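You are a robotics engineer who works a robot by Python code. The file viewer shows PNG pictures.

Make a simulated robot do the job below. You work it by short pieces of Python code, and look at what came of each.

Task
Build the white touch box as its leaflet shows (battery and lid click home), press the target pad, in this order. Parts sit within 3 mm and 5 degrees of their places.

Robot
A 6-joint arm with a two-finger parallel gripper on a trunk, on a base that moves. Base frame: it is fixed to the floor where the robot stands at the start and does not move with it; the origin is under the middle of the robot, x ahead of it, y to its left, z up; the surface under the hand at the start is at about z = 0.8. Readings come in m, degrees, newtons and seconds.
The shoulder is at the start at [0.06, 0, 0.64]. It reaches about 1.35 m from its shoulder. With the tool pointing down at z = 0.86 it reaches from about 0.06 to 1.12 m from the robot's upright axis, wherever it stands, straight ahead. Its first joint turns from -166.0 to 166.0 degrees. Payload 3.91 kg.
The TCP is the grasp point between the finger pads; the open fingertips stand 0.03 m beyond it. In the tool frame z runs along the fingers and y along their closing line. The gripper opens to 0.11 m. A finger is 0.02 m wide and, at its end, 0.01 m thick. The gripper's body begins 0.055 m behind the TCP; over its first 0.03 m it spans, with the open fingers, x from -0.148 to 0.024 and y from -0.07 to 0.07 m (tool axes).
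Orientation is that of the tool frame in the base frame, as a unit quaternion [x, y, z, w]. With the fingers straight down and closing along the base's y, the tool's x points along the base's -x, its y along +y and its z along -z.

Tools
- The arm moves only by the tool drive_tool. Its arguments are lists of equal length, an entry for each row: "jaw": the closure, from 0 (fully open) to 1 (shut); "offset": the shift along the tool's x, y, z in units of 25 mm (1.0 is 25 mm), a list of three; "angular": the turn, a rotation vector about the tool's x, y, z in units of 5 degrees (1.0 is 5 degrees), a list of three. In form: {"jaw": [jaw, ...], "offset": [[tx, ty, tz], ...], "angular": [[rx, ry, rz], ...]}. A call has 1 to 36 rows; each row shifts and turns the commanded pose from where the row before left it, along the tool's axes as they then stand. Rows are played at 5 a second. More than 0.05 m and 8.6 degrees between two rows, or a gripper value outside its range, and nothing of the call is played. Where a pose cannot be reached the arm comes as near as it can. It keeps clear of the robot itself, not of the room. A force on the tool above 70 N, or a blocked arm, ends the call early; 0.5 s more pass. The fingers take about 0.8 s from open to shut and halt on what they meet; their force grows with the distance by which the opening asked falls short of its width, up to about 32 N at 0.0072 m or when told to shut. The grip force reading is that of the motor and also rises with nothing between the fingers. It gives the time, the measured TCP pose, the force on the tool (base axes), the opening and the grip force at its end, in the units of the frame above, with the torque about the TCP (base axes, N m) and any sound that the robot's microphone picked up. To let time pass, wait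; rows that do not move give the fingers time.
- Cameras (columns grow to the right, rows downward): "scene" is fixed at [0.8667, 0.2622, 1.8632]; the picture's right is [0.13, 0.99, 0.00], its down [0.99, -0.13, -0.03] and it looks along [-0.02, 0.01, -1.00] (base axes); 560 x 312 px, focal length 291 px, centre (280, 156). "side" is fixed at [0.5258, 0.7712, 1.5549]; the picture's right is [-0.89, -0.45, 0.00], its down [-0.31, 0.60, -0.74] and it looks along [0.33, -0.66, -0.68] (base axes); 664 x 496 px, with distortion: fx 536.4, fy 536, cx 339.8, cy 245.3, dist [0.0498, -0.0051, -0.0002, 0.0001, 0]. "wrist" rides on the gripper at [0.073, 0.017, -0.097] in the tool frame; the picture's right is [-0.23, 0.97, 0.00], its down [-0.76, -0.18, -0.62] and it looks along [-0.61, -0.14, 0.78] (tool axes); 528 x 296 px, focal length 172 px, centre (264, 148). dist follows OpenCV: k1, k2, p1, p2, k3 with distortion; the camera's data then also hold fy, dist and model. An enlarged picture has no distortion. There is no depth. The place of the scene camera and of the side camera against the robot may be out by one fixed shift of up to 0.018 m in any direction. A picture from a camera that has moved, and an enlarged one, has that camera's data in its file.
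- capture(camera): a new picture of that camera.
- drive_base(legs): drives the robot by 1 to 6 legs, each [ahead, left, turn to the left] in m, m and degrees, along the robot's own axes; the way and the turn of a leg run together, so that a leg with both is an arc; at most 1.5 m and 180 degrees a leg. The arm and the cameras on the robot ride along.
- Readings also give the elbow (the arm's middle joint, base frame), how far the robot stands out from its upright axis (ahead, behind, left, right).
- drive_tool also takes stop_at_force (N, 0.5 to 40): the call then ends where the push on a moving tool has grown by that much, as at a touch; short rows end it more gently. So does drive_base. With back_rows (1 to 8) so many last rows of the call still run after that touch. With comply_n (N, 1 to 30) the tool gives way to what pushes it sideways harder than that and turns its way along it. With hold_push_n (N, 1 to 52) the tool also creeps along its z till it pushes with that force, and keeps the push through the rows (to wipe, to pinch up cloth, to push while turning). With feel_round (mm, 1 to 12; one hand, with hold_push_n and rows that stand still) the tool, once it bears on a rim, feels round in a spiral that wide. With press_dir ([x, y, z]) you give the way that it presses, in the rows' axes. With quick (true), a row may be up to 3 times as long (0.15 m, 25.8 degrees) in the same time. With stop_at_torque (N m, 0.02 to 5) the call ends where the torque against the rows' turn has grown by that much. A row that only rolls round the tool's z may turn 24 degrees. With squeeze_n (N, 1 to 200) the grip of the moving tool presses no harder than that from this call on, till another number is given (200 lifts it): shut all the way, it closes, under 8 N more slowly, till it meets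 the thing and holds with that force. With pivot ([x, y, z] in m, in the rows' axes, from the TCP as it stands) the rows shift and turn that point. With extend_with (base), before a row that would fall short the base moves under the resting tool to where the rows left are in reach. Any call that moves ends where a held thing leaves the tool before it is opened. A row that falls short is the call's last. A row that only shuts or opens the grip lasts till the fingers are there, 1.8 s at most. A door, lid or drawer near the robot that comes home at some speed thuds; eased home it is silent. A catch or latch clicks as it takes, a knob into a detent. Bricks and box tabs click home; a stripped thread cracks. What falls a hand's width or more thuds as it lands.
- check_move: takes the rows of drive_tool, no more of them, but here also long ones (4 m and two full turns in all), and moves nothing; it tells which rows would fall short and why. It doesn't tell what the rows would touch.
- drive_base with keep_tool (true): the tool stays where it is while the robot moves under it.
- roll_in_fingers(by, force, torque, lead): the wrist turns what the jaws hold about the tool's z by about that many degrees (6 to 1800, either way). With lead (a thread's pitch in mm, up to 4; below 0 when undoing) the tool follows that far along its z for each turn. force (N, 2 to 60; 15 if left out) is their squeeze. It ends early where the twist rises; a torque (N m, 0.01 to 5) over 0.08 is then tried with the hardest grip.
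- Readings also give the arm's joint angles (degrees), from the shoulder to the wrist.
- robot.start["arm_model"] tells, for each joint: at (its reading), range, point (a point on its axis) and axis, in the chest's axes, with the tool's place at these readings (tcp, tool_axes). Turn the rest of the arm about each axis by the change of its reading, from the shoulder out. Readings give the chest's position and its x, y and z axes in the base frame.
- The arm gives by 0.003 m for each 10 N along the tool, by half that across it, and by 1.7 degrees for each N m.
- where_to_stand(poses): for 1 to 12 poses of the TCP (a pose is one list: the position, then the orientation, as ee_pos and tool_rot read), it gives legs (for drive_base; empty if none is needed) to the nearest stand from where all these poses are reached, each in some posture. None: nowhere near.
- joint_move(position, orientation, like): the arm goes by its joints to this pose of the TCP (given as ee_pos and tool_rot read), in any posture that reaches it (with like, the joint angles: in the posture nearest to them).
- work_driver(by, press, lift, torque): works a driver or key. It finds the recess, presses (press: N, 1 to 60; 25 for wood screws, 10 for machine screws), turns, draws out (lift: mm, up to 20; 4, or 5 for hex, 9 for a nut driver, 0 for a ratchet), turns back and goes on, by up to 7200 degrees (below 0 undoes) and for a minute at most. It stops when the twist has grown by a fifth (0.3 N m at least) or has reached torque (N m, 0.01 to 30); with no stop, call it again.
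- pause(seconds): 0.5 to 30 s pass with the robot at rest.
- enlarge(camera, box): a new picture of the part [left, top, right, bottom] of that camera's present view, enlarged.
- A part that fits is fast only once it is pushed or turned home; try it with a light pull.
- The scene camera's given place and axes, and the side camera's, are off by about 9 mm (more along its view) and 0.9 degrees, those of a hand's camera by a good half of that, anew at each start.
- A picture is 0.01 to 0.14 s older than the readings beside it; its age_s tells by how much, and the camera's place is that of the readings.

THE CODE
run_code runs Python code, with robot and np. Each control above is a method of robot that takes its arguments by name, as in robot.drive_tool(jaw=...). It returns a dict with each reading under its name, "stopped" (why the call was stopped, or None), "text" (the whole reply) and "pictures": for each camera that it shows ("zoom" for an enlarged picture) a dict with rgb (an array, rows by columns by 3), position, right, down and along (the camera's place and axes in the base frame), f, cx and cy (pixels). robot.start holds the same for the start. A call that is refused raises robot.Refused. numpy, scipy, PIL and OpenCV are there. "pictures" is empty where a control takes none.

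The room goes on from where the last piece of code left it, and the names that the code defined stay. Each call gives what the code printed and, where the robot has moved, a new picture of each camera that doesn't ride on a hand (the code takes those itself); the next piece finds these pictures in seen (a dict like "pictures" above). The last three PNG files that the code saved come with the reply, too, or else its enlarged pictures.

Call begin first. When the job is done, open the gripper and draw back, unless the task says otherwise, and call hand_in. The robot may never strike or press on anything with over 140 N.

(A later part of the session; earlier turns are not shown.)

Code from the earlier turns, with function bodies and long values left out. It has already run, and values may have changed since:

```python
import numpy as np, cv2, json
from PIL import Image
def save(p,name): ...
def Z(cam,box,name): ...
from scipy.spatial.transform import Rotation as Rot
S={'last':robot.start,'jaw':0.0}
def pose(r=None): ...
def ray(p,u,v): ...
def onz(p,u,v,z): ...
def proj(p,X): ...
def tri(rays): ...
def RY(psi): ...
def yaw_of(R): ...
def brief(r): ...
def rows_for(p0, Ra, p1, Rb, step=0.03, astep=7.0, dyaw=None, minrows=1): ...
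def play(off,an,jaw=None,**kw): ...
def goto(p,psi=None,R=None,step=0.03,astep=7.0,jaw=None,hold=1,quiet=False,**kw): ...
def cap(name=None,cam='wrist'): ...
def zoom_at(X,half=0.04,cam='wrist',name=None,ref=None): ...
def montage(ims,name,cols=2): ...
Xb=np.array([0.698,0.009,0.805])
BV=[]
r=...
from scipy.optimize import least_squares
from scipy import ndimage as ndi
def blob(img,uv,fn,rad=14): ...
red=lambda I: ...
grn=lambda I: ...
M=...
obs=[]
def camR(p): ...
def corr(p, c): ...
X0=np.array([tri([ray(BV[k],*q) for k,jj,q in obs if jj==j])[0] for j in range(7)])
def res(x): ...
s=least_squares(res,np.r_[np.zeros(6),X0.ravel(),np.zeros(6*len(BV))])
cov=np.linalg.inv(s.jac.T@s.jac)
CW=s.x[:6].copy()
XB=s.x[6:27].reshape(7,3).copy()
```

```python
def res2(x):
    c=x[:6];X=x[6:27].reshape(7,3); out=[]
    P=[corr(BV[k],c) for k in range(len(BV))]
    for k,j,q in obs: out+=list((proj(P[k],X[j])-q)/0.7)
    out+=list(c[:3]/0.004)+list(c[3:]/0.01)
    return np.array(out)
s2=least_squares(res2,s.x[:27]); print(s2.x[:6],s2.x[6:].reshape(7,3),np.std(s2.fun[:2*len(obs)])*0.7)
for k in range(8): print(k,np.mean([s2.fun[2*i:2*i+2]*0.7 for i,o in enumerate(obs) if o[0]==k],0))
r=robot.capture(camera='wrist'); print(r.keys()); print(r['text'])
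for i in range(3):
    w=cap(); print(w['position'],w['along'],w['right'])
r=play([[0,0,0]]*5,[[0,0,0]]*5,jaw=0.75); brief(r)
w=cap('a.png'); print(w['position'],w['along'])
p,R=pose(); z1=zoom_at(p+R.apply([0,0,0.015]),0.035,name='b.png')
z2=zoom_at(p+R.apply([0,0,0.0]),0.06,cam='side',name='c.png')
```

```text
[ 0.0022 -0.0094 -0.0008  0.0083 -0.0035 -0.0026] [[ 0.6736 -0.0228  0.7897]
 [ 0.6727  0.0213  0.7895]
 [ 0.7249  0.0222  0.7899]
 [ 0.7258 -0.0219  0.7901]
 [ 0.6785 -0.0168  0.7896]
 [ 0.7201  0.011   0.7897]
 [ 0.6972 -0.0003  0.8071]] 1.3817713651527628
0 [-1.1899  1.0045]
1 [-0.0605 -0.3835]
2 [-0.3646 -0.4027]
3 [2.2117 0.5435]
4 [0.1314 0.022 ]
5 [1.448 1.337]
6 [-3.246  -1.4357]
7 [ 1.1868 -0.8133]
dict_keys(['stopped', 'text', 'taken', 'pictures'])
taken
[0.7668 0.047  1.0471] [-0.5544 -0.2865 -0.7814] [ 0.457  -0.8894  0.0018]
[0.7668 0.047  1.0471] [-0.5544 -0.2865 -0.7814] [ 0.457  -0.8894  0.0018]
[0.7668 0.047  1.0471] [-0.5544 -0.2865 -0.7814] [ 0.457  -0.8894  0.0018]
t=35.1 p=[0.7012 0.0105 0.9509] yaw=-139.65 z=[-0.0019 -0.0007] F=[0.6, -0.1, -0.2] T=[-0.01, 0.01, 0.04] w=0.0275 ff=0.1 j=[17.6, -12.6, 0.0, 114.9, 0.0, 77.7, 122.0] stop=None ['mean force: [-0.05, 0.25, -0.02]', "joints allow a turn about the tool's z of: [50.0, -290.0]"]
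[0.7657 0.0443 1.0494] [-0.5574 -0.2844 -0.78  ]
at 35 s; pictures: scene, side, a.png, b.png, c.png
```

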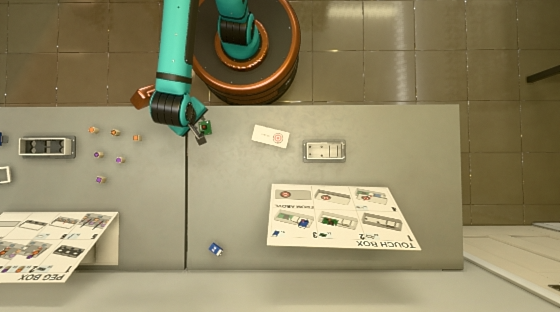

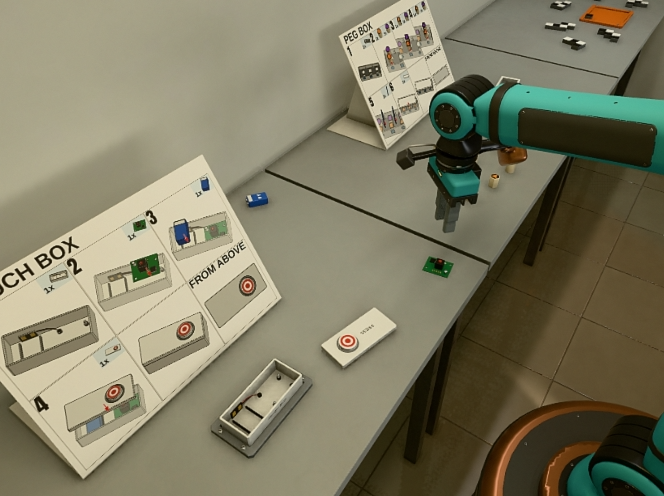

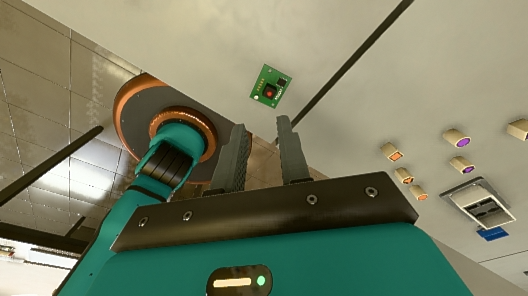

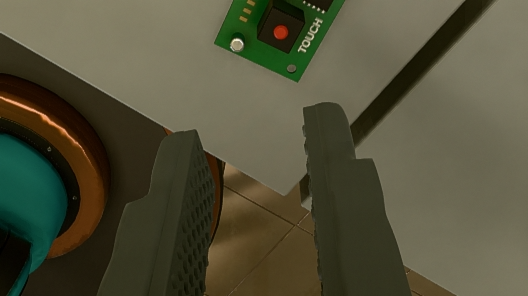

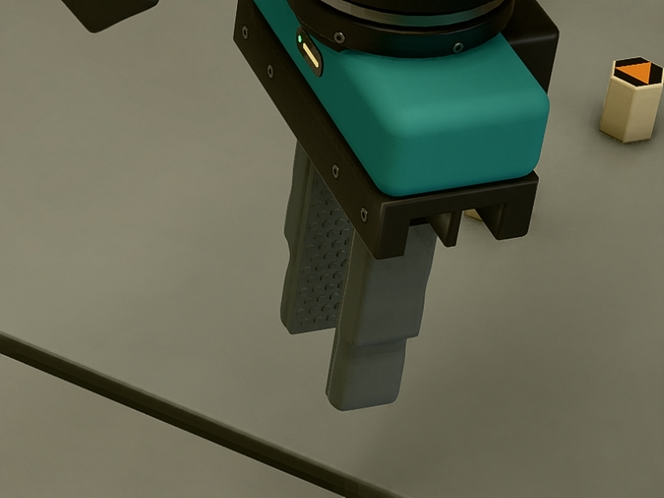

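```python
S['cmd']=(np.array([0.7009,0.0110,0.9512]),RY(-139.7)); S['err']=[]
def play(off,an,jaw=None,**kw):
    if jaw is not None: S['jaw']=jaw
    for i in range(0,len(off),36):
        r=robot.drive_tool(jaw=[S['jaw']]*len(off[i:i+36]),offset=off[i:i+36],angular=an[i:i+36],**kw); S['last']=r
        p,R=S['cmd']
        for o,a in zip(off[i:i+36],an[i:i+36]):
            p=p+R.apply(np.array(o)*0.025); R=R*Rot.from_rotvec(np.radians(np.array(a)*5))
        S['cmd']=(p,R); pm,Rm=pose(r)
        if r['stopped'] or 'hold_push_n' in kw or 'comply_n' in kw:
            S['cmd']=(pm,Rm); S['err']=[]
            if r['stopped']: break
        else: S['err'].append(np.r_[pm-p,(Rm*R.inv()).as_rotvec()])
    return r
def resync(n=100):
    e=np.mean(S['err'][-n:],0); p,R=S['cmd']; S['cmd']=(p+e[:3],Rot.from_rotvec(e[3:])*R); S['err']=[x-e for x in S['err']]; return e*1000
def goto(p,psi=None,R=None,step=0.03,astep=7.0,jaw=None,hold=2,quiet=False,**kw):
    p0,Ra=S['cmd']; p=np.array(p,float)
    if R is None: R=Ra if psi is None else RY(psi)
    j=S['last']['joint angles']; b=np.array(S['last']['chest position'])
    bear=np.degrees(np.arctan2(p[1]-b[1],p[0]-b[0])); bear0=-j[0]
    rel=(yaw_of(R)-bear+180)%360-180
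    d=(rel+bear)-(-j[6]+bear0)
    dy=(yaw_of(R)-yaw_of(Ra)+180)%360-180
    dyaw=dy+360*round((d-dy)/360)
    if abs(rel)>170: raise Exception('wrist limit %f'%rel)
    off,an=rows_for(p0,Ra,p,R,step,astep,dyaw)
    off+= [[0,0,0]]*hold; an+=[[0,0,0]]*hold
    r=play(off,an,jaw,**kw)
    if not quiet: brief(r)
    return r
def brief(r):
    p,R=pose(r); z=R.as_matrix()[:,2]
    extra=[l for l in r['text'].split('\n') if not any(l.startswith(k) for k in ('time','ee_pos','tool_rot','wrist_force','torque','gripper_width','finger_force','joint angles','elbow','robot x','stands out','chest','joints allow'))]
    print('t=%.1f p=%s dcmd=%s yaw=%.2f z=%s F=%s T=%s w=%.4f ff=%.1f stop=%s %s'%(r['time'],np.round(p,4),np.round((p-S['cmd'][0])*1000,1),yaw_of(R),np.round(z[:2],4),r['wrist_force'],r['torque'],r['gripper_width'],r['finger_force'],r['stopped'],extra))
def zoom_at(X,half=0.04,cam='wrist',name=None,ref=None):
    w=ref or cap(cam=cam)
    wc=corr(w,CW) if cam=='wrist' else w
    uv=proj(wc,X); d=(np.asarray(X)-wc['position'])@wc['along']
    H,W=w['rgb'].shape[:2]
    hh=max(half*w['f']/d,H/12); hw=hh*W/H
    box=[int(max(0,uv[0]-hw)),int(max(0,uv[1]-hh)),int(min(W,uv[0]+hw)),int(min(H,uv[1]+hh))]
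    r=robot.enlarge(camera=cam,box=box); z=r['pictures']['zoom']
    z['ee']=pose(); z['cmd']=S['cmd']; z['cam']=cam
    if name: save(z,name)
    return z
Xb=np.array([0.699,0.0,0.80])
BV2=[]
def tilt(psi,ax,deg): return RY(psi)*Rot.from_euler(ax,deg,degrees=True)
for p,R in [([0.70,0.0,0.875],RY(-140)),([0.70,0.0,0.875],RY(-80)),([0.70,0.0,0.885],tilt(-80,'x',20)),([0.70,0.0,0.885],tilt(-80,'x',-20)),([0.70,0.0,0.885],tilt(-80,'y',20)),([0.70,0.0,0.93],RY(-80)),
            ([0.70,0.0,0.875],RY(0)),([0.70,0.05,0.875],RY(0)),([0.70,-0.05,0.875],RY(0)),([0.675,0.0,0.875],RY(0)),([0.70,0.0,0.885],tilt(0,'y',20)),([0.70,0.0,0.875],RY(60)),([0.70,0.0,0.875],RY(130)),([0.70,0.0,0.94],RY(130))]:
    r=goto(p,R=R,hold=3,jaw=0.0)
    BV2.append(zoom_at(Xb,0.038))
montage(BV2,'a.png',3); print(np.mean(S['err'],0)*1000,np.std(S['err'],0)*1000)
```

```text
t=36.4 p=[ 0.6992 -0.0004  0.8757] dcmd=[-0.8 -0.4  0.7] yaw=-140.27 z=[0.0038 0.0014] F=[-0.5, 0.5, -0.8] T=[0.02, 0.02, 0.0] w=0.1100 ff=0.1 stop=None ['mean force: [0.39, 0.03, -0.87]']
t=38.9 p=[ 0.699  -0.0004  0.875 ] dcmd=[-1.  -0.4 -0. ] yaw=-80.34 z=[-0.0013 -0.0015] F=[-0.5, 0.0, 0.1] T=[0.0, 0.0, -0.07] w=0.1100 ff=0.1 stop=None ['mean force: [0.18, 0.07, -0.05]']
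t=40.2 p=[ 0.6996 -0.0013  0.8849] dcmd=[-0.4 -1.3 -0.1] yaw=-80.37 z=[-0.3391 -0.0566] F=[0.6, 0.2, 0.1] T=[0.02, 0.01, -0.02] w=0.1100 ff=0.1 stop=None ['mean force: [-0.6, -0.38, 0.49]']
t=42.1 p=[ 0.6996 -0.0003  0.884 ] dcmd=[-0.4 -0.3 -1. ] yaw=-80.22 z=[0.3378 0.0556] F=[0.2, 0.1, 0.3] T=[0.02, 0.02, 0.02] w=0.1100 ff=0.2 stop=None ['mean force: [0.45, -0.11, -0.18]']
t=43.8 p=[0.7    0.     0.8842] dcmd=[-0.   0.  -0.8] yaw=-80.13 z=[-0.0596  0.3333] F=[-0.4, -0.2, -0.7] T=[0.03, 0.0, 0.01] w=0.1100 ff=0.0 stop=None ['mean force: [-0.49, -0.06, -0.02]']
t=45.1 p=[ 0.6997 -0.0023  0.9294] dcmd=[-0.3 -2.3 -0.6] yaw=-80.02 z=[ 0.0033 -0.0054] F=[-0.1, -1.1, 0.8] T=[0.02, -0.02, -0.01] w=0.1100 ff=0.0 stop=None ['mean force: [-0.12, -0.26, 0.46]']
t=48.2 p=[ 0.6996 -0.0007  0.8739] dcmd=[-0.4 -0.7 -1.1] yaw=-0.11 z=[-0.002 -0.004] F=[-0.9, 0.1, 0.3] T=[0.0, 0.01, 0.02] w=0.1100 ff=0.1 stop=None ['mean force: [0.18, -0.14, -0.35]']
t=49.3 p=[0.6985 0.05   0.874 ] dcmd=[-1.5  0.  -1. ] yaw=-0.11 z=[-0.    -0.006] F=[-0.6, 0.0, -0.2] T=[-0.01, 0.03, 0.0] w=0.1100 ff=0.1 stop=None ['mean force: [0.13, 0.66, 0.2]']
t=50.8 p=[ 0.7    -0.0514  0.8762] dcmd=[ 0.  -1.4  1.2] yaw=-0.11 z=[-0.    -0.002] F=[0.2, 0.4, -0.6] T=[-0.01, 0.02, -0.02] w=0.1100 ff=0.0 stop=None ['mean force: [0.39, -0.91, 0.13]']
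t=51.9 p=[ 0.6756 -0.0004  0.875 ] dcmd=[ 0.6 -0.4  0. ] yaw=-0.11 z=[-0.    -0.006] F=[0.9, -0.4, -0.1] T=[0.0, 0.02, 0.02] w=0.1100 ff=0.1 stop=None ['mean force: [-0.22, 0.75, -0.17]']
t=53.2 p=[ 0.6996 -0.0008  0.8847] dcmd=[-0.4 -0.8 -0.3] yaw=-0.04 z=[-0.3426 -0.0039] F=[0.2, -0.2, 0.1] T=[-0.02, -0.02, -0.02] w=0.1100 ff=0.0 stop=None ['mean force: [-0.17, 0.1, 0.25]']
t=56.3 p=[ 0.6995 -0.0002  0.8747] dcmd=[-0.5 -0.2 -0.3] yaw=59.85 z=[-0.0025 -0.0037] F=[-0.1, -0.1, -0.2] T=[0.0, 0.0, 0.04] w=0.1100 ff=0.1 stop=None ['mean force: [-0.15, 0.37, -0.12]']
t=59.2 p=[ 0.699  -0.0006  0.8745] dcmd=[-1.  -0.6 -0.5] yaw=129.84 z=[0.0008 0.0018] F=[0.1, 0.0, -0.4] T=[0.0, -0.02, -0.03] w=0.1100 ff=0.0 stop=None ['mean force: [-0.22, 0.35, -0.42]']
t=60.5 p=[ 0.6978 -0.0023  0.9409] dcmd=[-2.2 -2.3  0.9] yaw=129.69 z=[0.0009 0.0018] F=[0.0, -0.2, -0.5] T=[-0.01, -0.01, -0.04] w=0.1100 ff=0.0 stop=None ['mean force: [-0.38, 0.07, 0.51]']
[-0.5929 -0.7929 -0.2071 -2.393  -0.0232 -2.9525] [0.6627 0.7334 0.6964 2.727  1.7786 2.0044]
at 61 s; pictures: scene, side, a.png
```

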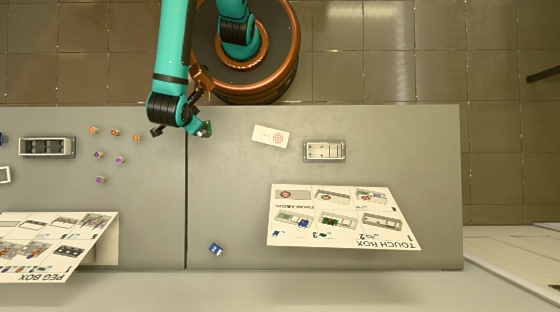

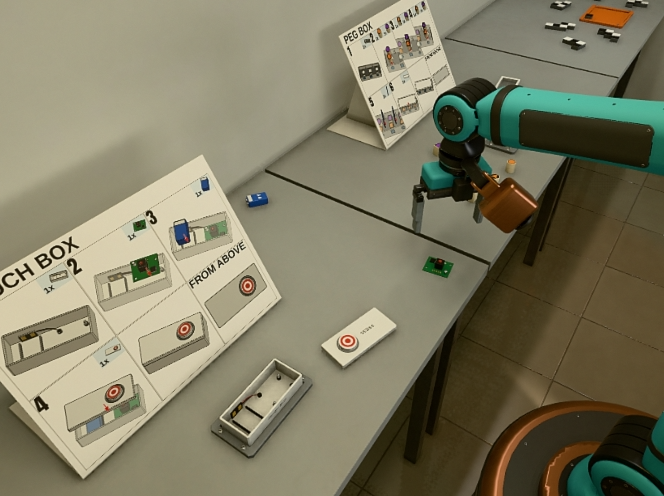

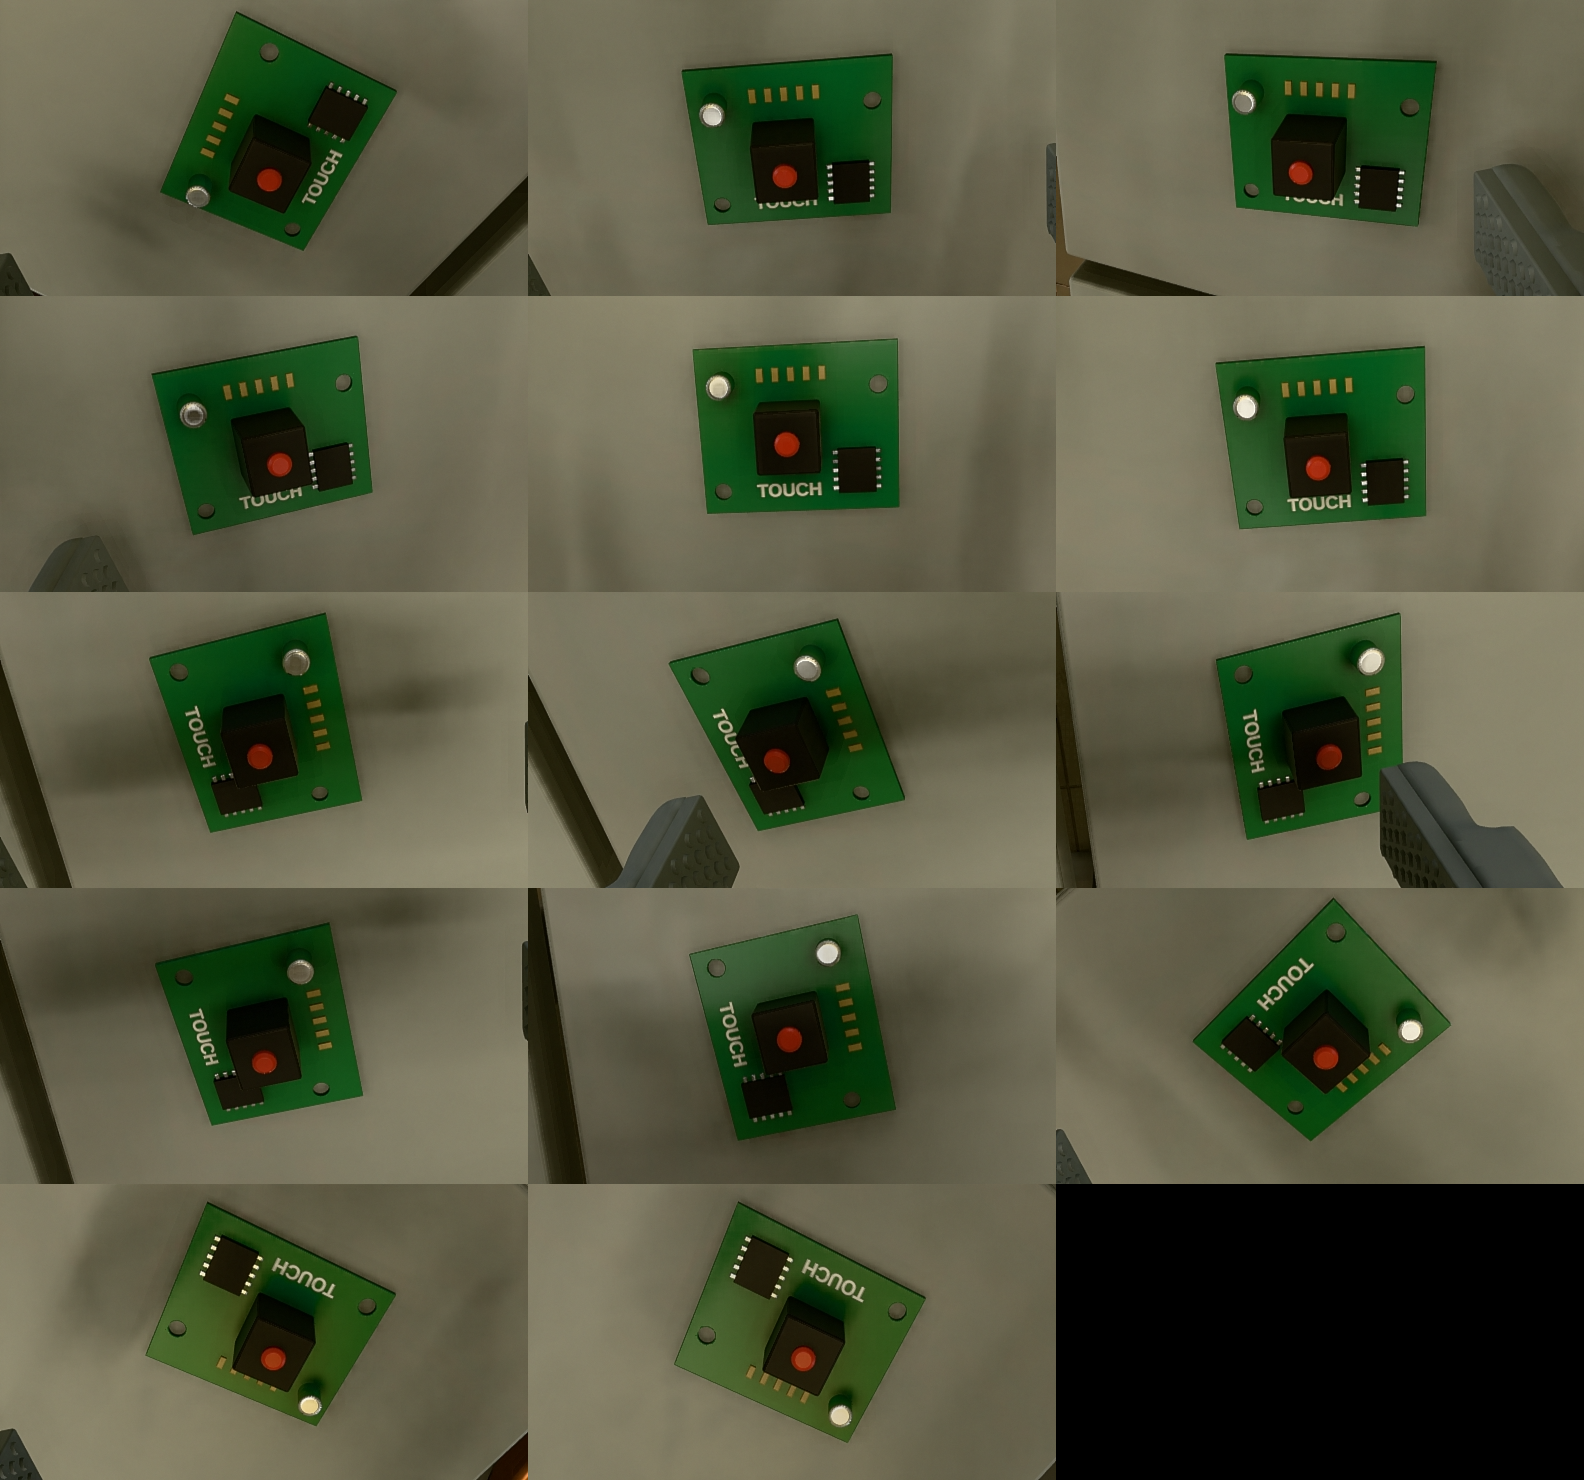

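```python
e=resync()/1000
for z in BV2: z['cmd']=(z['cmd'][0]+e[:3],Rot.from_rotvec(e[3:])*z['cmd'][1])
# nominal mount from mean of the pictures
T=[(z['cmd'][1].inv().apply(z['position']-z['cmd'][0]), z['cmd'][1].inv()*Rot.from_matrix(camR(z))) for z in BV2]
t_nom=np.mean([t for t,_ in T],0); R_nom=Rot.concatenate([q for _,q in T]).mean(); print(t_nom,np.std([t for t,_ in T],0),R_nom.as_matrix())
def wcam(z,c=None,E=None,cmd=None):
    c=CW if c is None else c
    p,R=cmd or z['cmd']
    if E is not None: p=p+E[:3]; R=Rot.from_rotvec(E[3:])*R
    Rc=R*R_nom; q=dict(z); q['position']=p+R.apply(t_nom)+Rc.apply(c[:3]); Rn=(Rc*Rot.from_rotvec(c[3:6])).as_matrix()
    q['right'],q['down'],q['along']=Rn[:,0],Rn[:,1],Rn[:,2]; return q
def samp(I,P): return ndi.map_coordinates(I,[P[...,1]-.5,P[...,0]-.5],order=1,mode='nearest')
def fit_edge(G,a,b,rad=8,sign=0,n=30,m=0.08):
    a=np.array(a);b=np.array(b);t=(b-a)/np.linalg.norm(b-a);nn=np.array([-t[1],t[0]])
    ss=np.arange(-rad,rad+.01,0.25); pts=[]
    for s_ in np.linspace(m,1-m,n):
        c=a+(b-a)*s_; v=samp(G,c+ss[:,None]*nn); g=ndi.gaussian_filter1d(v,3,order=1)
        g=np.abs(g) if sign==0 else g*sign
        i=np.argmax(g); pts.append(c+ss[i]*nn)
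    pts=np.array(pts,np.float32); l=cv2.fitLine(pts,cv2.DIST_HUBER,0.5,0.01,0.01).ravel()
    for _ in range(2):
        d=np.abs((pts-l[2:])@np.array([-l[1],l[0]])); k=d<max(0.7,np.percentile(d,60))
        l=cv2.fitLine(pts[k],cv2.DIST_L2,0,0.01,0.01).ravel()
    return l[2:].astype(float),l[:2].astype(float)
def isect(l1,l2):
    s_=np.linalg.solve(np.stack([l1[1],-l2[1]],1),l2[0]-l1[0]); return l1[0]+s_[0]*l1[1]
def board_feats(z,uv):
    I=z['rgb'].astype(float); out={}
    rb=blob(I,uv[6],red,rad=25); 
    if rb is not None: out[6]=rb; uv=uv+(rb-uv[6])
    G=I[...,1]-0.5*(I[...,0]+I[...,2])-0.5*(I[...,0]-I[...,2])
    L=[fit_edge(G,uv[i],uv[(i+1)%4],rad=7) for i in range(4)]
    for i in range(4): out[i]=isect(L[i-1],L[i])
    for j in (4,5):
        b=blob(I,uv[j],lambda I:ndi.binary_opening(~grn(I),iterations=1),rad=9)
        if b is not None: out[j]=b
    return out
obs2=[];ims=[]
for k,z in enumerate(BV2):
    f=board_feats(z,proj(wcam(z),XB)); im=z['rgb'].copy()
    for j,q in f.items(): obs2.append((k,j,q)); cv2.drawMarker(im,tuple(int(x) for x in q),(255,0,255),cv2.MARKER_CROSS,7,1)
    ims.append(im)
montage(ims[:6],'a.png',2)
def res3(x,sp=0.0003,sr=0.001):
    c=x[:6];X=x[6:27].reshape(7,3);E=x[27:].reshape(-1,6); out=[]
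    P=[wcam(z,c,E[k]) for k,z in enumerate(BV2)]
    for k,j,q in obs2: out+=list((proj(P[k],X[j])-q)/0.6)
    out+=list(c[:3]/0.004)+list(c[3:]/0.01)+list((E[:,:3]/sp).ravel())+list((E[:,3:]/sr).ravel())
    return np.array(out)
s=least_squares(res3,np.r_[CW,XB.ravel(),np.zeros(6*len(BV2))],loss='soft_l1',x_scale=0.001)
cov=np.linalg.inv(s.jac.T@s.jac)
print('c',s.x[:6],np.sqrt(np.diag(cov))[:6]);print(s.x[6:27].reshape(7,3));print(s.x[27:].reshape(-1,6)*1000); print(np.std(s.fun[:2*len(obs2)])*.6)
```

```text
[ 0.0729  0.0168 -0.0983] [0.0014 0.0017 0.0008] [[-0.2261 -0.7619 -0.607 ]
 [ 0.9741 -0.1763 -0.1416]
 [ 0.0008 -0.6233  0.782 ]]
c [ 0.0015 -0.0016 -0.0079  0.0119 -0.0001  0.0009] [0.0005 0.0006 0.0008 0.0022 0.0026 0.003 ]
[[ 0.6759 -0.0226  0.8019]
 [ 0.6751  0.0212  0.802 ]
 [ 0.7269  0.0221  0.8021]
 [ 0.7276 -0.0216  0.802 ]
 [ 0.6808 -0.0165  0.8017]
 [ 0.7221  0.011   0.8018]
 [ 0.6994 -0.0002  0.819 ]]
[[ 0.2175  0.3448  0.1508  0.1047 -0.1667 -0.5384]
 [-0.153   0.2192 -0.0552  0.1528  0.0562 -0.393 ]
 [-0.2934  0.1765  0.1085  0.187   0.2119 -0.4819]
 [-0.1798 -0.1883 -0.049  -0.1318  0.064  -0.3692]
 [-0.0079  0.2179  0.07    0.0711  0.0259  0.2841]
 [ 0.9191 -0.1033 -0.3004 -0.0844 -0.4637 -0.0405]
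 [-0.1166  0.3017 -0.5165  0.0995  0.2271  0.3449]
 [ 0.0219 -0.1303 -0.1429 -0.1103  0.0792  0.0005]
 [ 0.1064 -0.2729  0.0606  0.0213 -0.0449  0.0941]
 [ 1.3223 -0.3102  0.2343 -0.2961 -0.2189 -0.0156]
 [ 0.601  -0.0349  0.3066 -0.0587 -0.2678  0.6896]
 [-0.1975  0.1377 -0.0304  0.1144  0.1208 -0.0564]
 [-0.0993 -0.0378 -0.1498  0.055  -0.0733  0.4051]
 [-0.5989 -0.2763  0.1113 -0.2244  0.4139 -0.0051]]
0.26774493543917643
at 61 s; pictures: a.png
```

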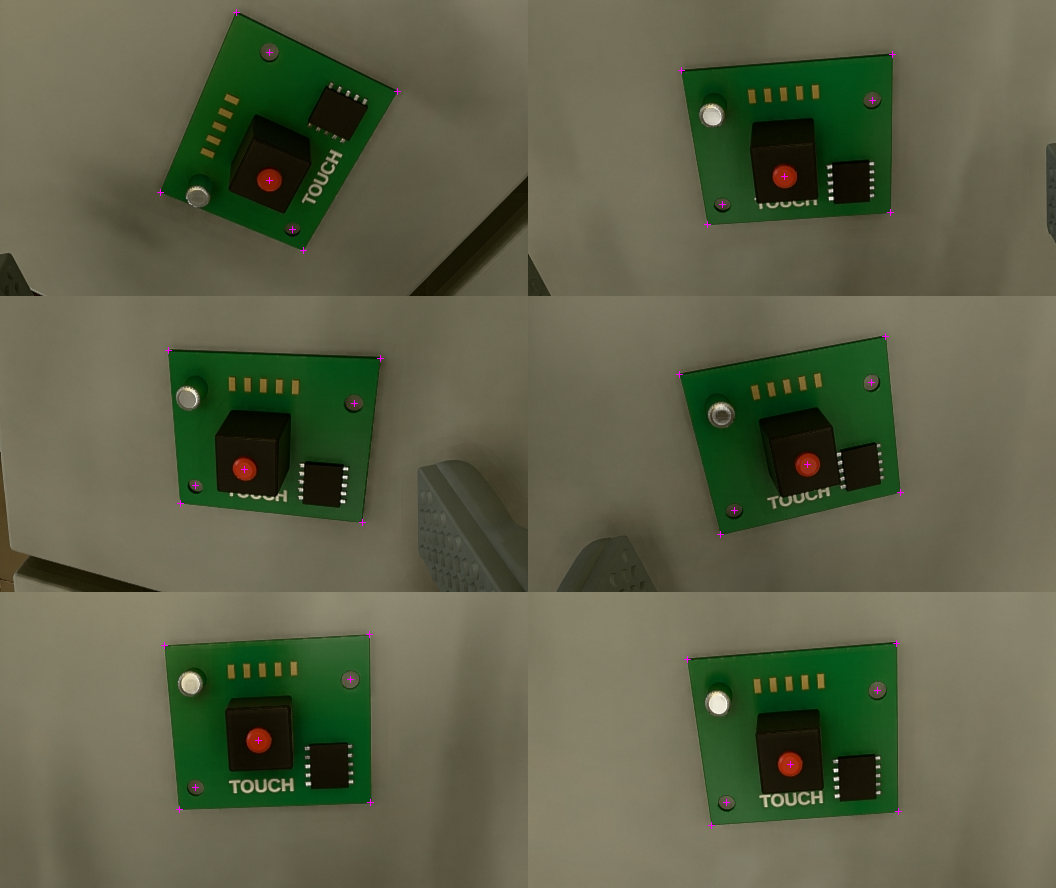

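```python
CW=s.x[:6].copy(); XB=s.x[6:27].reshape(7,3).copy()
def zoom_at(X,half=0.04,cam='wrist',name=None,ref=None):
    w=ref or cap(cam=cam)
    wc=wcam(w,cmd=S['cmd']) if cam=='wrist' else (corr(w,CC[cam]) if cam in CC else w)
    uv=proj(wc,X); d=(np.asarray(X)-wc['position'])@wc['along']
    H,W=w['rgb'].shape[:2]
    hh=max(half*w['f']/d,H/12); hw=hh*W/H
    box=[int(max(0,uv[0]-hw)),int(max(0,uv[1]-hh)),int(min(W,uv[0]+hw)),int(min(H,uv[1]+hh))]
    r=robot.enlarge(camera=cam,box=box); z=r['pictures']['zoom']
    z['ee']=pose(); z['cmd']=S['cmd']; z['cam']=cam
    if name: save(z,name)
    return z
CC={}
Xx=np.array([0.835,0.425,0.82])
XV=[]
goto([0.80,0.42,0.96],psi=130)
for p,psi in [([0.80,0.425,0.92],172),([0.83,0.425,0.91],82),([0.835,0.425,0.92],-8),([0.835,0.425,0.91],-98)]:
    goto(p,psi=psi,hold=3); XV.append(zoom_at(Xx,0.06 if psi in (172,-8) else 0.085))
montage(XV,'a.png')
```

```text
t=64.7 p=[0.8012 0.421  0.9593] dcmd=[ 1.2  1.  -0.7] yaw=129.69 z=[0.0009 0.0018] F=[-0.4, 0.0, 0.1] T=[-0.01, -0.02, -0.02] w=0.1100 ff=0.1 stop=None ['mean force: [0.28, 0.24, 0.34]']
t=66.5 p=[0.8003 0.426  0.9206] dcmd=[0.3 1.  0.6] yaw=171.86 z=[-0.0041 -0.0017] F=[0.0, -0.3, 0.1] T=[0.03, -0.02, 0.01] w=0.1100 ff=0.1 stop=None ['mean force: [-0.22, -0.28, 0.14]']
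t=69.8 p=[0.8295 0.4253 0.909 ] dcmd=[-0.5  0.3 -1. ] yaw=82.13 z=[ 0.0054 -0.0032] F=[-0.4, 0.0, -0.5] T=[0.02, -0.03, -0.02] w=0.1100 ff=0.0 stop=None ['mean force: [0.5, 0.09, 0.09]']
t=73.1 p=[0.8345 0.4261 0.9197] dcmd=[-0.5  1.1 -0.3] yaw=-7.91 z=[-0.0017  0.0041] F=[-0.7, -0.3, 0.1] T=[0.01, -0.03, 0.01] w=0.1100 ff=0.0 stop=None ['mean force: [0.25, 0.02, -0.02]']
t=76.4 p=[0.8337 0.4257 0.9098] dcmd=[-1.3  0.7 -0.2] yaw=-97.87 z=[0.0015 0.0013] F=[-0.4, -0.8, -0.8] T=[-0.02, 0.0, 0.0] w=0.1100 ff=0.0 stop=None ['mean force: [-0.17, -0.31, 0.12]']
at 76 s; pictures: scene, side, a.png
```

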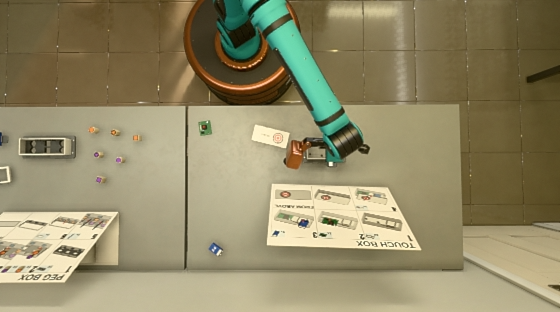

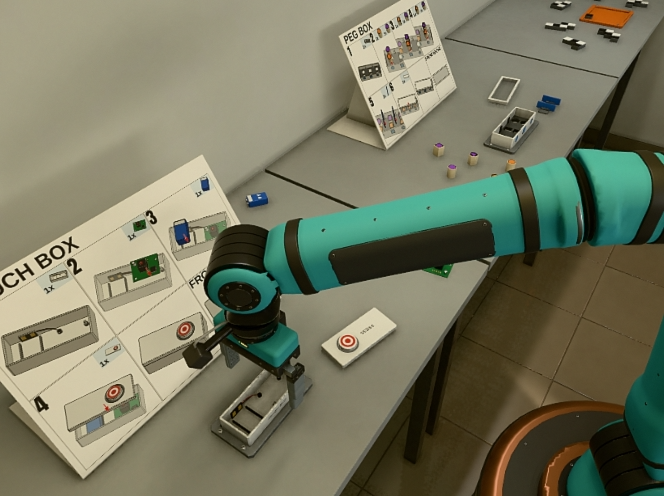

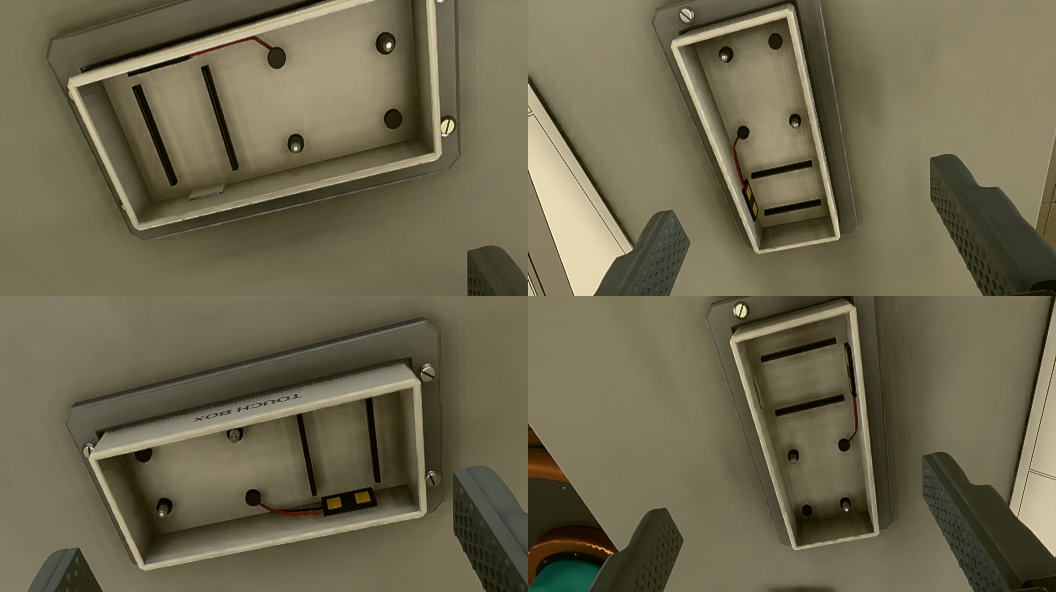

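```python
F={'rim_FL':{0:(441,160),1:(794,4),2:(89,457),3:(795,550)}, # front (robot side), board end
'rim_BL':{1:(671,42),2:(143,571),3:(878,534)},
'rim_BR':{0:(68,80),1:(757,253),2:(427,515),3:(857,303)},
'rim_FR':{0:(135,231),1:(840,238),2:(419,378),3:(730,337)},
'pinA_tip':{0:(388,46),1:(725,56),2:(162,515),3:(846,508)},
'pinB_tip':{0:(297,149),1:(797,123),2:(234,438),3:(793,459)},
'restW':{0:(277,58),1:(743,133),2:(252.5,498),3:(843.5,445)},
'restF':{0:(394,119),1:(775.5,42),3:(806.5,511)},
'rib1_b':{0:(205,67),1:(753,177),2:(314,495),3:(844,399)},
'rib1_f':{0:(235,170),1:(812,164),3:(776,414)},
'rib2_b':{0:(136,86),1:(765,213),2:(377,482),3:(835,341)},
'rib2_f':{0:(174,186),1:(821,203),3:(762,360)},
'c1':{1:(749,194),2:(333,503)},'c2':{1:(755,210),2:(363,497)}}
XF={}
for n,d in F.items():
    X,e=tri([ray(wcam(XV[k]),q[0]-(k%2)*528,q[1]-(k//2)*296) for k,q in d.items()]); XF[n]=X; print(n,X,np.round(np.array(e)*1000,1))
C=np.mean([XF[k] for k in F if k.startswith('rim')],0); d=XF['rim_FR']-XF['rim_FL']+XF['rim_BR']-XF['rim_BL']; th=np.degrees(np.arctan2(d[1],d[0]))-90; print(C,th)
Rb=Rot.from_euler('z',th,degrees=True)
for n in XF: print(n,np.round(Rb.inv().apply(XF[n]-[C[0],C[1],0.8])*1000,1))
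```

```text
rim_FL [0.8094 0.3605 0.831 ] [0.8 1.7 0.9 1.2]
rim_BL [0.8655 0.3533 0.831 ] [0.3 0.4 0.2]
rim_BR [0.8838 0.4793 0.8308] [0.5 1.  0.1 1.5]
rim_FR [0.8276 0.4873 0.8311] [0.8 0.4 0.6 0.8]
pinA_tip [0.8502 0.3687 0.8142] [0.3 0.8 0.8 0.4]
pinB_tip [0.8292 0.4135 0.8129] [0.3 1.1 0.8 1. ]
restW [0.861  0.4091 0.8077] [0.2 0.4 0.7 0.3]
restF [0.8239 0.3726 0.8082] [0.4 0.4 0.1]
rib1_b [0.8684 0.4362 0.81  ] [0.3 1.1 0.4 0.8]
rib1_f [0.8299 0.4421 0.8094] [0.2 0.5 0.7]
rib2_b [0.8727 0.4647 0.8091] [0.3 0.6 0.5 0.3]
rib2_f [0.8339 0.4705 0.8098] [0.4 0.5 0.8]
c1 [0.8721 0.4432 0.8171] [0.6 0.6]
c2 [0.8747 0.4564 0.8155] [0.3 0.3]
[0.8466 0.4201 0.831 ] -8.221916451423951
rim_FL [-28.3 -64.3  31. ]
rim_BL [ 28.3 -63.4  31. ]
rim_BR [28.4 63.9 30.8]
rim_FR [-28.4  63.8  31.1]
pinA_tip [ 10.9 -50.4  14.2]
pinB_tip [-16.3  -9.   12.9]
restW [15.9 -8.8  7.7]
restF [-15.6 -50.3   8.2]
rib1_b [19.3 19.  10. ]
rib1_f [-19.6  19.3   9.4]
rib2_b [19.5 47.8  9.1]
rib2_f [-19.7  48.    9.8]
c1 [22.  26.5 17.1]
c2 [22.6 40.  15.5]
at 76 s; pictures: none, as the robot has not moved
```

```python
BOX={'C':np.array([C[0],C[1],0.8]),'th':th}
def B(u,v,z): return BOX['C']+Rot.from_euler('z',BOX['th'],degrees=True).apply(np.array([u,v,z])/1000)
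def toB(X): return Rot.from_euler('z',BOX['th'],degrees=True).inv().apply(np.asarray(X)-BOX['C'])*1000
XV2=[]
goto(B(0,-28,85),psi=-98.2,hold=3,jaw=0.5)
XV2.append(zoom_at(B(0,-30,10),0.027)); XV2.append(zoom_at(B(0,34,15),0.025)); XV2.append(zoom_at(B(0,0,20),0.085))
goto(B(0,0,90),psi=-8.2,hold=3,jaw=0)
XV2.append(zoom_at(B(10,34,15),0.022));XV2.append(zoom_at(B(5,-30,12),0.022))
goto(B(0,0,110),psi=82,hold=0)
goto(B(5,10,90),psi=171.8,hold=3)
XV2.append(zoom_at(B(-15,34,15),0.022));XV2.append(zoom_at(B(0,-30,12),0.022)); XV2.append(zoom_at(B(0,0,20),0.05))
montage(XV2,'a.png')
```

```text
t=77.5 p=[0.8429 0.3943 0.8867] dcmd=[0.3 1.9 1.7] yaw=-97.87 z=[-0.0015 -0.0013] F=[-0.8, 0.9, 0.4] T=[0.01, -0.01, 0.02] w=0.0547 ff=0.1 stop=None ['mean force: [0.31, -0.52, -0.14]']
t=80.8 p=[0.8446 0.4195 0.8915] dcmd=[-2.  -0.6  1.5] yaw=-8.26 z=[-0.0003 -0.004 ] F=[-0.5, -0.3, -0.5] T=[0.0, -0.04, 0.0] w=0.1102 ff=0.2 stop=None ['mean force: [0.01, -0.04, 0.05]']
t=83.9 p=[0.8463 0.4207 0.9093] dcmd=[-0.3  0.6 -0.7] yaw=82.30 z=[ 0.0024 -0.0058] F=[0.2, 0.1, 0.4] T=[0.0, 0.01, 0.01] w=0.1102 ff=0.0 stop=None []
t=87.2 p=[0.8523 0.4299 0.89  ] dcmd=[-0.7  0.6 -0. ] yaw=171.98 z=[-0.0019  0.0021] F=[0.0, 0.0, -0.5] T=[-0.01, -0.01, 0.01] w=0.1102 ff=0.1 stop=None ['mean force: [-0.23, -0.02, -0.27]']
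at 87 s; pictures: scene, side, a.png
```

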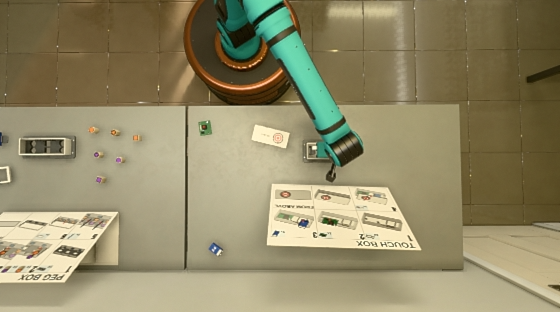

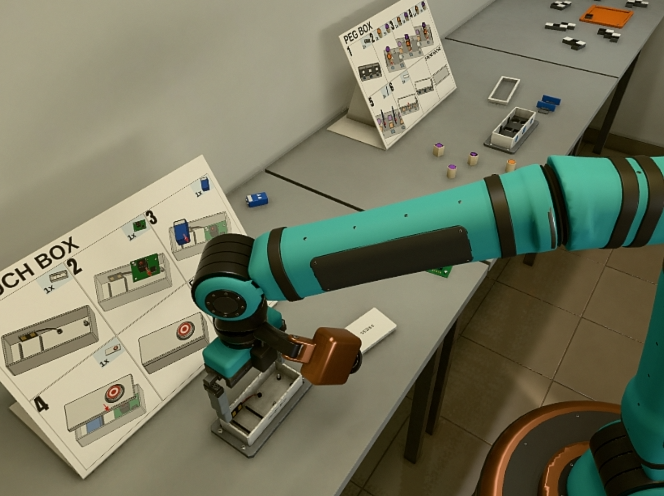

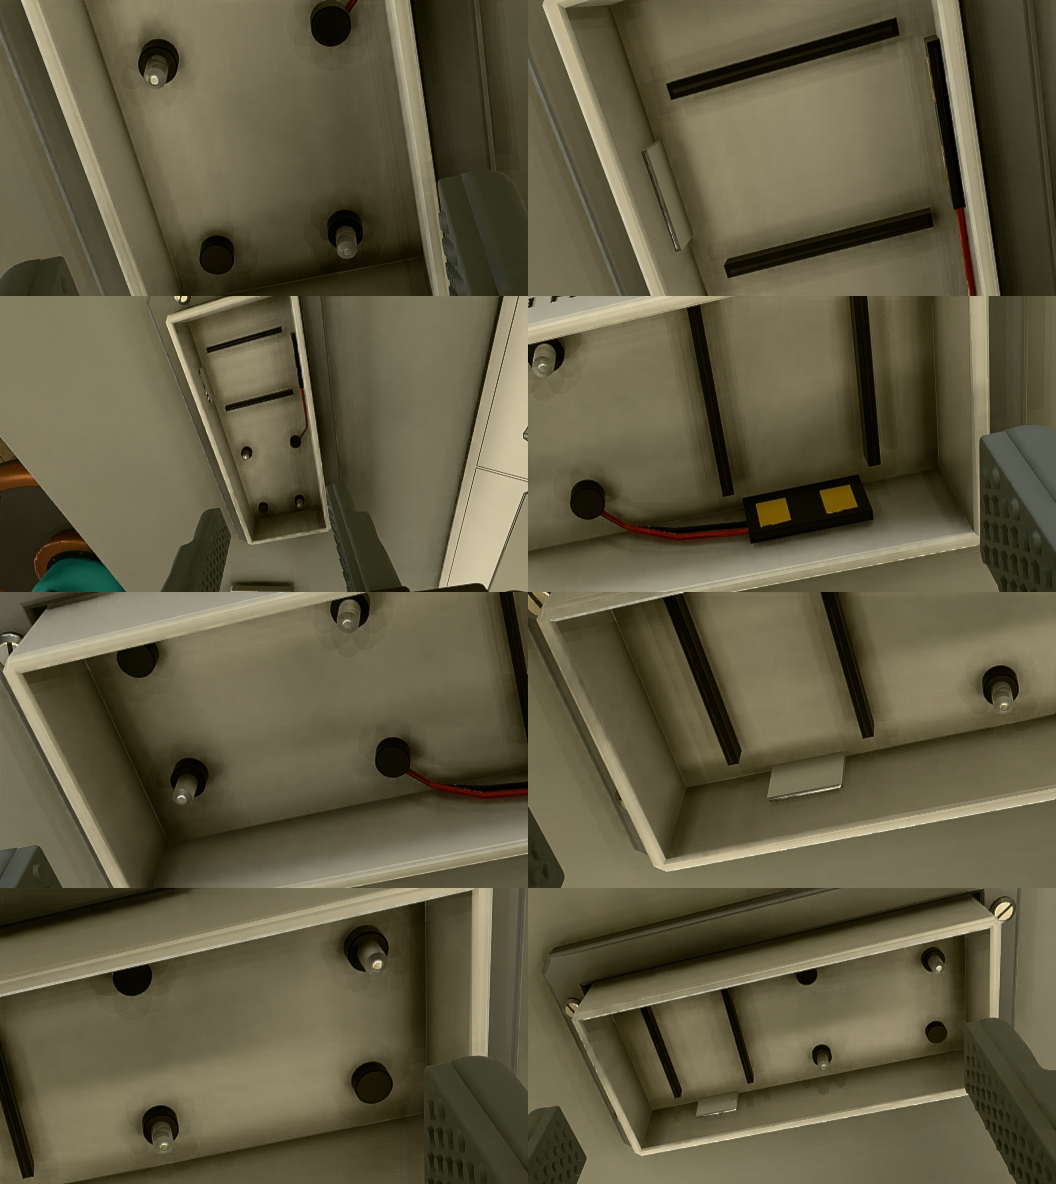

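```python
F2={'pinA_tip':{0:(346.5,250),4:(182,799.5),6:(377,964),7:(938,967)},
'pinB_tip':{0:(153.5,79.5),3:(543.5,367),4:(349,623.5),5:(1004,704),6:(164,1145)},
'restW':{0:(330,26),3:(586.5,503),4:(392,760.5)},
'restF':{0:(216.5,258),4:(137,659),6:(374,1085)},
'tab_top_v+':{1:(643,151),5:(767,799)},'tab_top_v-':{1:(677,250),5:(841,786)},
'tab_bot_v+':{1:(660,141),5:(773,765)},'tab_bot_v-':{1:(692,237),5:(844,752)},
'plate_top_v+':{1:(930,40),3:(873,513)},'plate_top_v-':{1:(956,209),3:(751,535)},
'floorFR':{5:(686,786),7:(652,1109)},
'rimFR':{1:(543,8),2:(166,317),5:(663,870),7:(639,1156)},
'rimFL':{2:(249,544)},
'rib1_f':{1:(727,273),5:(868,737)},'rib2_f':{1:(671,93),5:(736,764)},
'rib1_b':{1:(932,221),3:(728,495)},'rib2_b':{1:(898,31),3:(875,464)},
}
for n,d in F2.items():
    if len(d)<2: continue
    X,e=tri([ray(wcam(XV2[k]),q[0]-(k%2)*528,q[1]-(k//2)*296) for k,q in d.items()]); print(n,np.round(toB(X),1),np.round(np.array(e)*1000,1))
for n,zz in (('pinA_tip',0.8145),('pinB_tip',0.8145),('restW',0.808),('restF',0.808)):
    for k,q in F2[n].items(): print(n,k,np.round(toB(onz(wcam(XV2[k]),q[0]-(k%2)*528,q[1]-(k//2)*296,zz)),1))
print(np.mean(S['err'][-8:],0)*1000)
```

```text
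pinA_tip [ 11.2 -49.8  16.2] [1.  0.7 0.1 0.4]
pinB_tip [-15.4  -8.5  15.6] [1.5 0.6 0.7 0.2 0.1]
restW [15.8 -8.7  9.1] [1.5 0.7 0.8]
restF [-15.3 -50.    9.1] [0.9 0.9 0.1]
tab_top_v+ [-23.2  40.7  20.8] [0.7 0.7]
tab_top_v- [-23.2  25.5  21.2] [0.6 0.6]
tab_bot_v+ [-23.   40.7   8.2] [0.7 0.7]
tab_bot_v- [-22.8  25.2   9.2] [0.7 0.7]
plate_top_v+ [24.5 45.1 20.5] [1.2 1.2]
plate_top_v- [24.2 21.6 20.6] [1.4 1.4]
floorFR [ 83.6  -9.7 193.4] [0. 0.]
rimFR [-26.   61.5  34.8] [1.6 0.6 0.6 0.6]
rib1_f [-17.5  18.7  14.3] [0.6 0.6]
rib2_f [-17.7  46.7  13.7] [0.3 0.3]
rib1_b [19.9 18.8 10.7] [1.3 1.3]
rib2_b [19.9 47.5 10.5] [1.6 1.6]
pinA_tip 0 [ 11.2 -51.9  14.5]
pinA_tip 4 [ 11.6 -49.8  14.5]
pinA_tip 6 [ 10.5 -50.1  14.5]
pinA_tip 7 [ 10.9 -49.9  14.5]
pinB_tip 0 [-15.5 -10.5  14.5]
pinB_tip 3 [-15.4  -8.1  14.5]
pinB_tip 4 [-15.3  -8.   14.5]
pinB_tip 5 [-15.8  -8.5  14.5]
pinB_tip 6 [-16.   -8.4  14.5]
restW 0 [ 16.3 -10.6   8. ]
restW 3 [16.1 -8.2  8. ]
restW 4 [16.  -8.1  8. ]
restF 0 [-15.3 -51.6   8. ]
restF 4 [-15.4 -49.5   8. ]
restF 6 [-15.9 -50.1   8. ]
[-0.579   0.6995  0.2    -1.0619  0.0138  2.1084]
at 87 s; pictures: none, as the robot has not moved
```

```python
cB=XB[:4].mean(0); d=XB[3]-XB[0]+XB[2]-XB[1]; yB=np.degrees(np.arctan2(d[1],d[0]))
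MB=Rot.from_euler('z',-yB,degrees=True).apply(XB-cB); print(cB,yB,MB*1000)
def obj(x,Mo): 
    R=Rot.from_euler('z',x[3],degrees=True)
    if len(x)>4: R=Rot.from_euler('xy',x[4:6],degrees=True)*R
    return R.apply(Mo)+x[:3]
def fit_board(z,x0,use=range(7),tiltfree=False,show=None):
    P=wcam(z); x=np.array(list(x0)+([0,0] if tiltfree and len(x0)==4 else []),float)
    for it in range(2):
        f=board_feats(z,proj(P,obj(x,MB))); f={j:q for j,q in f.items() if j in use}
        s=least_squares(lambda x:np.concatenate([proj(P,obj(x,MB)[j])-q for j,q in f.items()]),x,loss='soft_l1',x_scale=[1e-3]*3+[1]*(len(x)-3)); x=s.x
    if show:
        im=z['rgb'].copy()
        for q in proj(P,obj(x,MB)): cv2.drawMarker(im,tuple(int(v) for v in q),(255,0,255),cv2.MARKER_CROSS,7,1)
        Image.fromarray(im).save(show)
    return x,np.round(s.fun,1)
goto(B(0,0,130),psi=120,hold=0)
goto([0.6994,-0.0002,0.93],psi=1.0,hold=0)
goto([0.6994,-0.0002,0.862],psi=1.0,jaw=0.72,hold=4,step=0.02)
z=zoom_at(cB,0.036); print(fit_board(z,[*cB,yB],show='a.png'))
zoom_at(cB+[0,0,0.02],0.045,cam='side',name='b.png');
```

```text
[ 0.7014 -0.0002  0.802 ] 1.0215858056632388 [[-25.8799 -21.9076  -0.119 ]
 [-25.86    21.9076  -0.0159]
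 [ 25.8897  21.8715   0.1243]
 [ 25.8502 -21.8715   0.0106]
 [-20.8332 -15.882   -0.2544]
 [ 20.9037  10.9     -0.198 ]
 [ -2.0059   0.0465  16.9959]]
t=89.3 p=[0.8454 0.4213 0.9304] dcmd=[-1.2  1.2  0.4] yaw=120.25 z=[-0.0017  0.001 ] F=[-0.5, 0.3, 0.9] T=[0.01, 0.02, -0.01] w=0.1102 ff=0.0 stop=None []
t=94.0 p=[0.701  0.0001 0.9296] dcmd=[ 1.6  0.3 -0.4] yaw=1.26 z=[-0.004 -0.002] F=[0.6, 0.2, -0.2] T=[0.0, 0.0, 0.0] w=0.1102 ff=0.0 stop=None []
t=95.6 p=[0.7026 0.0011 0.8609] dcmd=[ 3.2  1.3 -1.1] yaw=1.26 z=[-0.006  -0.0001] F=[0.0, -0.1, -0.5] T=[-0.03, 0.01, -0.02] w=0.0308 ff=0.1 stop=None ['mean force: [0.01, -0.27, -0.01]']
(array([ 0.6998, -0.0005,  0.8006,  0.9262]), array([-0.1,  5.4,  0.9, -0.6, -1.7, -0.6, -0.2,  3.2,  5.3, 11.4,  0.4, -1.2, -1.3, -2.9]))
at 96 s; pictures: scene, side, a.png, b.png
```

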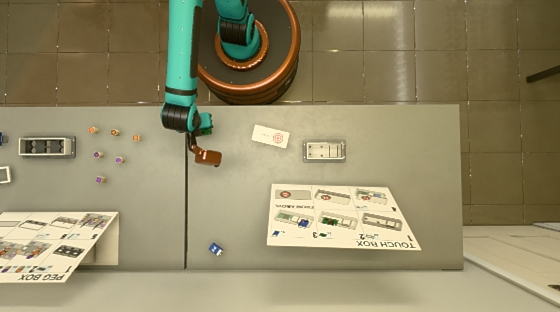

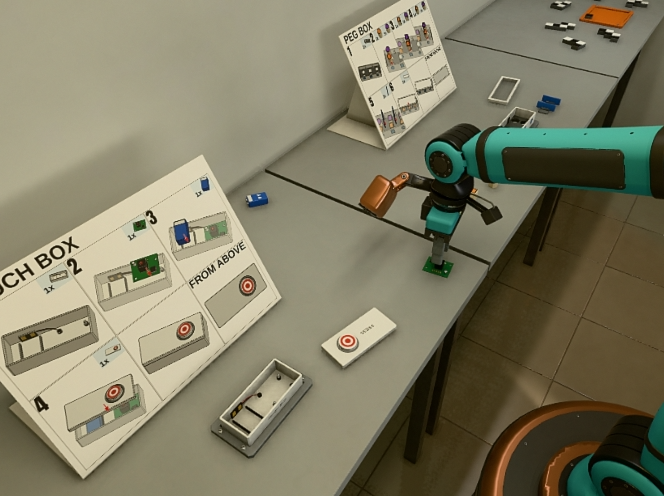

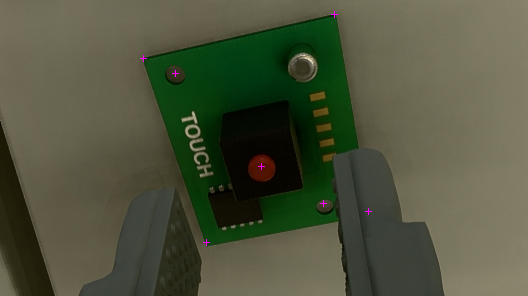

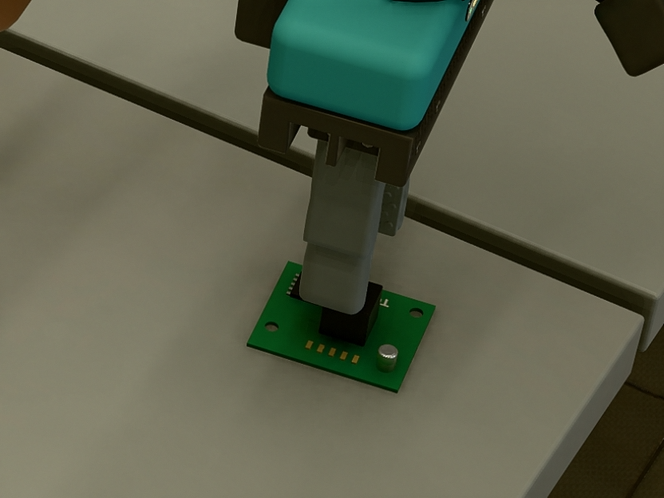

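```python
H=[(z['cmd'],z['ee']) for z in BV2+XV+[XV2[0],XV2[3],XV2[5]]+[z]]
H+= [((np.array([0.80,0.42,0.96])+e[:3]*0,RY(130)),(np.array([0.8012,0.421,0.9593]),RY(129.69))),((np.array([0.6994,-0.0002,0.93]),RY(1)),(np.array([0.701,0.0001,0.9296]),RY(1.26)))]
def fitT(H):
    p0=H[-1][0][0]
    def f(x):
        Q=Rot.from_rotvec(x[3:]); o=[]
        for (p,R),(pm,Rm) in H: o+=list((pm-(Q.apply(p-p0)+p0+x[:3]))/0.0009)+list((Rm*(Q*R).inv()).as_rotvec()/0.0025)
        return np.array(o)
    s=least_squares(f,np.zeros(6),x_scale=1e-3); return s.x,s.fun.reshape(-1,6)
x,fr=fitT(H); print(x*1000); print(fr[:,:3]*0.9)
for i in range(2):
    r=robot.pause(seconds=0.5); brief(r)
w=cap(); print(S['cmd'][1].inv().apply(w['position']-S['cmd'][0])-t_nom)
print(fit_board(z,[0.699,-0.0005,0.802,1.0],show='a.png'))
```

```text
Traceback (most recent call last):
  File "code19", line 2, in <module>
    H+= [((np.array([0.80,0.42,0.96])+e[:3]*0,RY(130)),(np.array([0.8012,0.421,0.9593]),RY(129.69))),((np.array([0.6994,-0.0002,0.93]),RY(1)),(np.array([0.701,0.0001,0.9296]),RY(1.26)))]
           ~~~~~~~~~~~~~~~~~~~~~~~~~~^~~~~~~~
ValueError: operands could not be broadcast together with shapes (3,) (0,)
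at 96 s; pictures: none, as the robot has not moved
```

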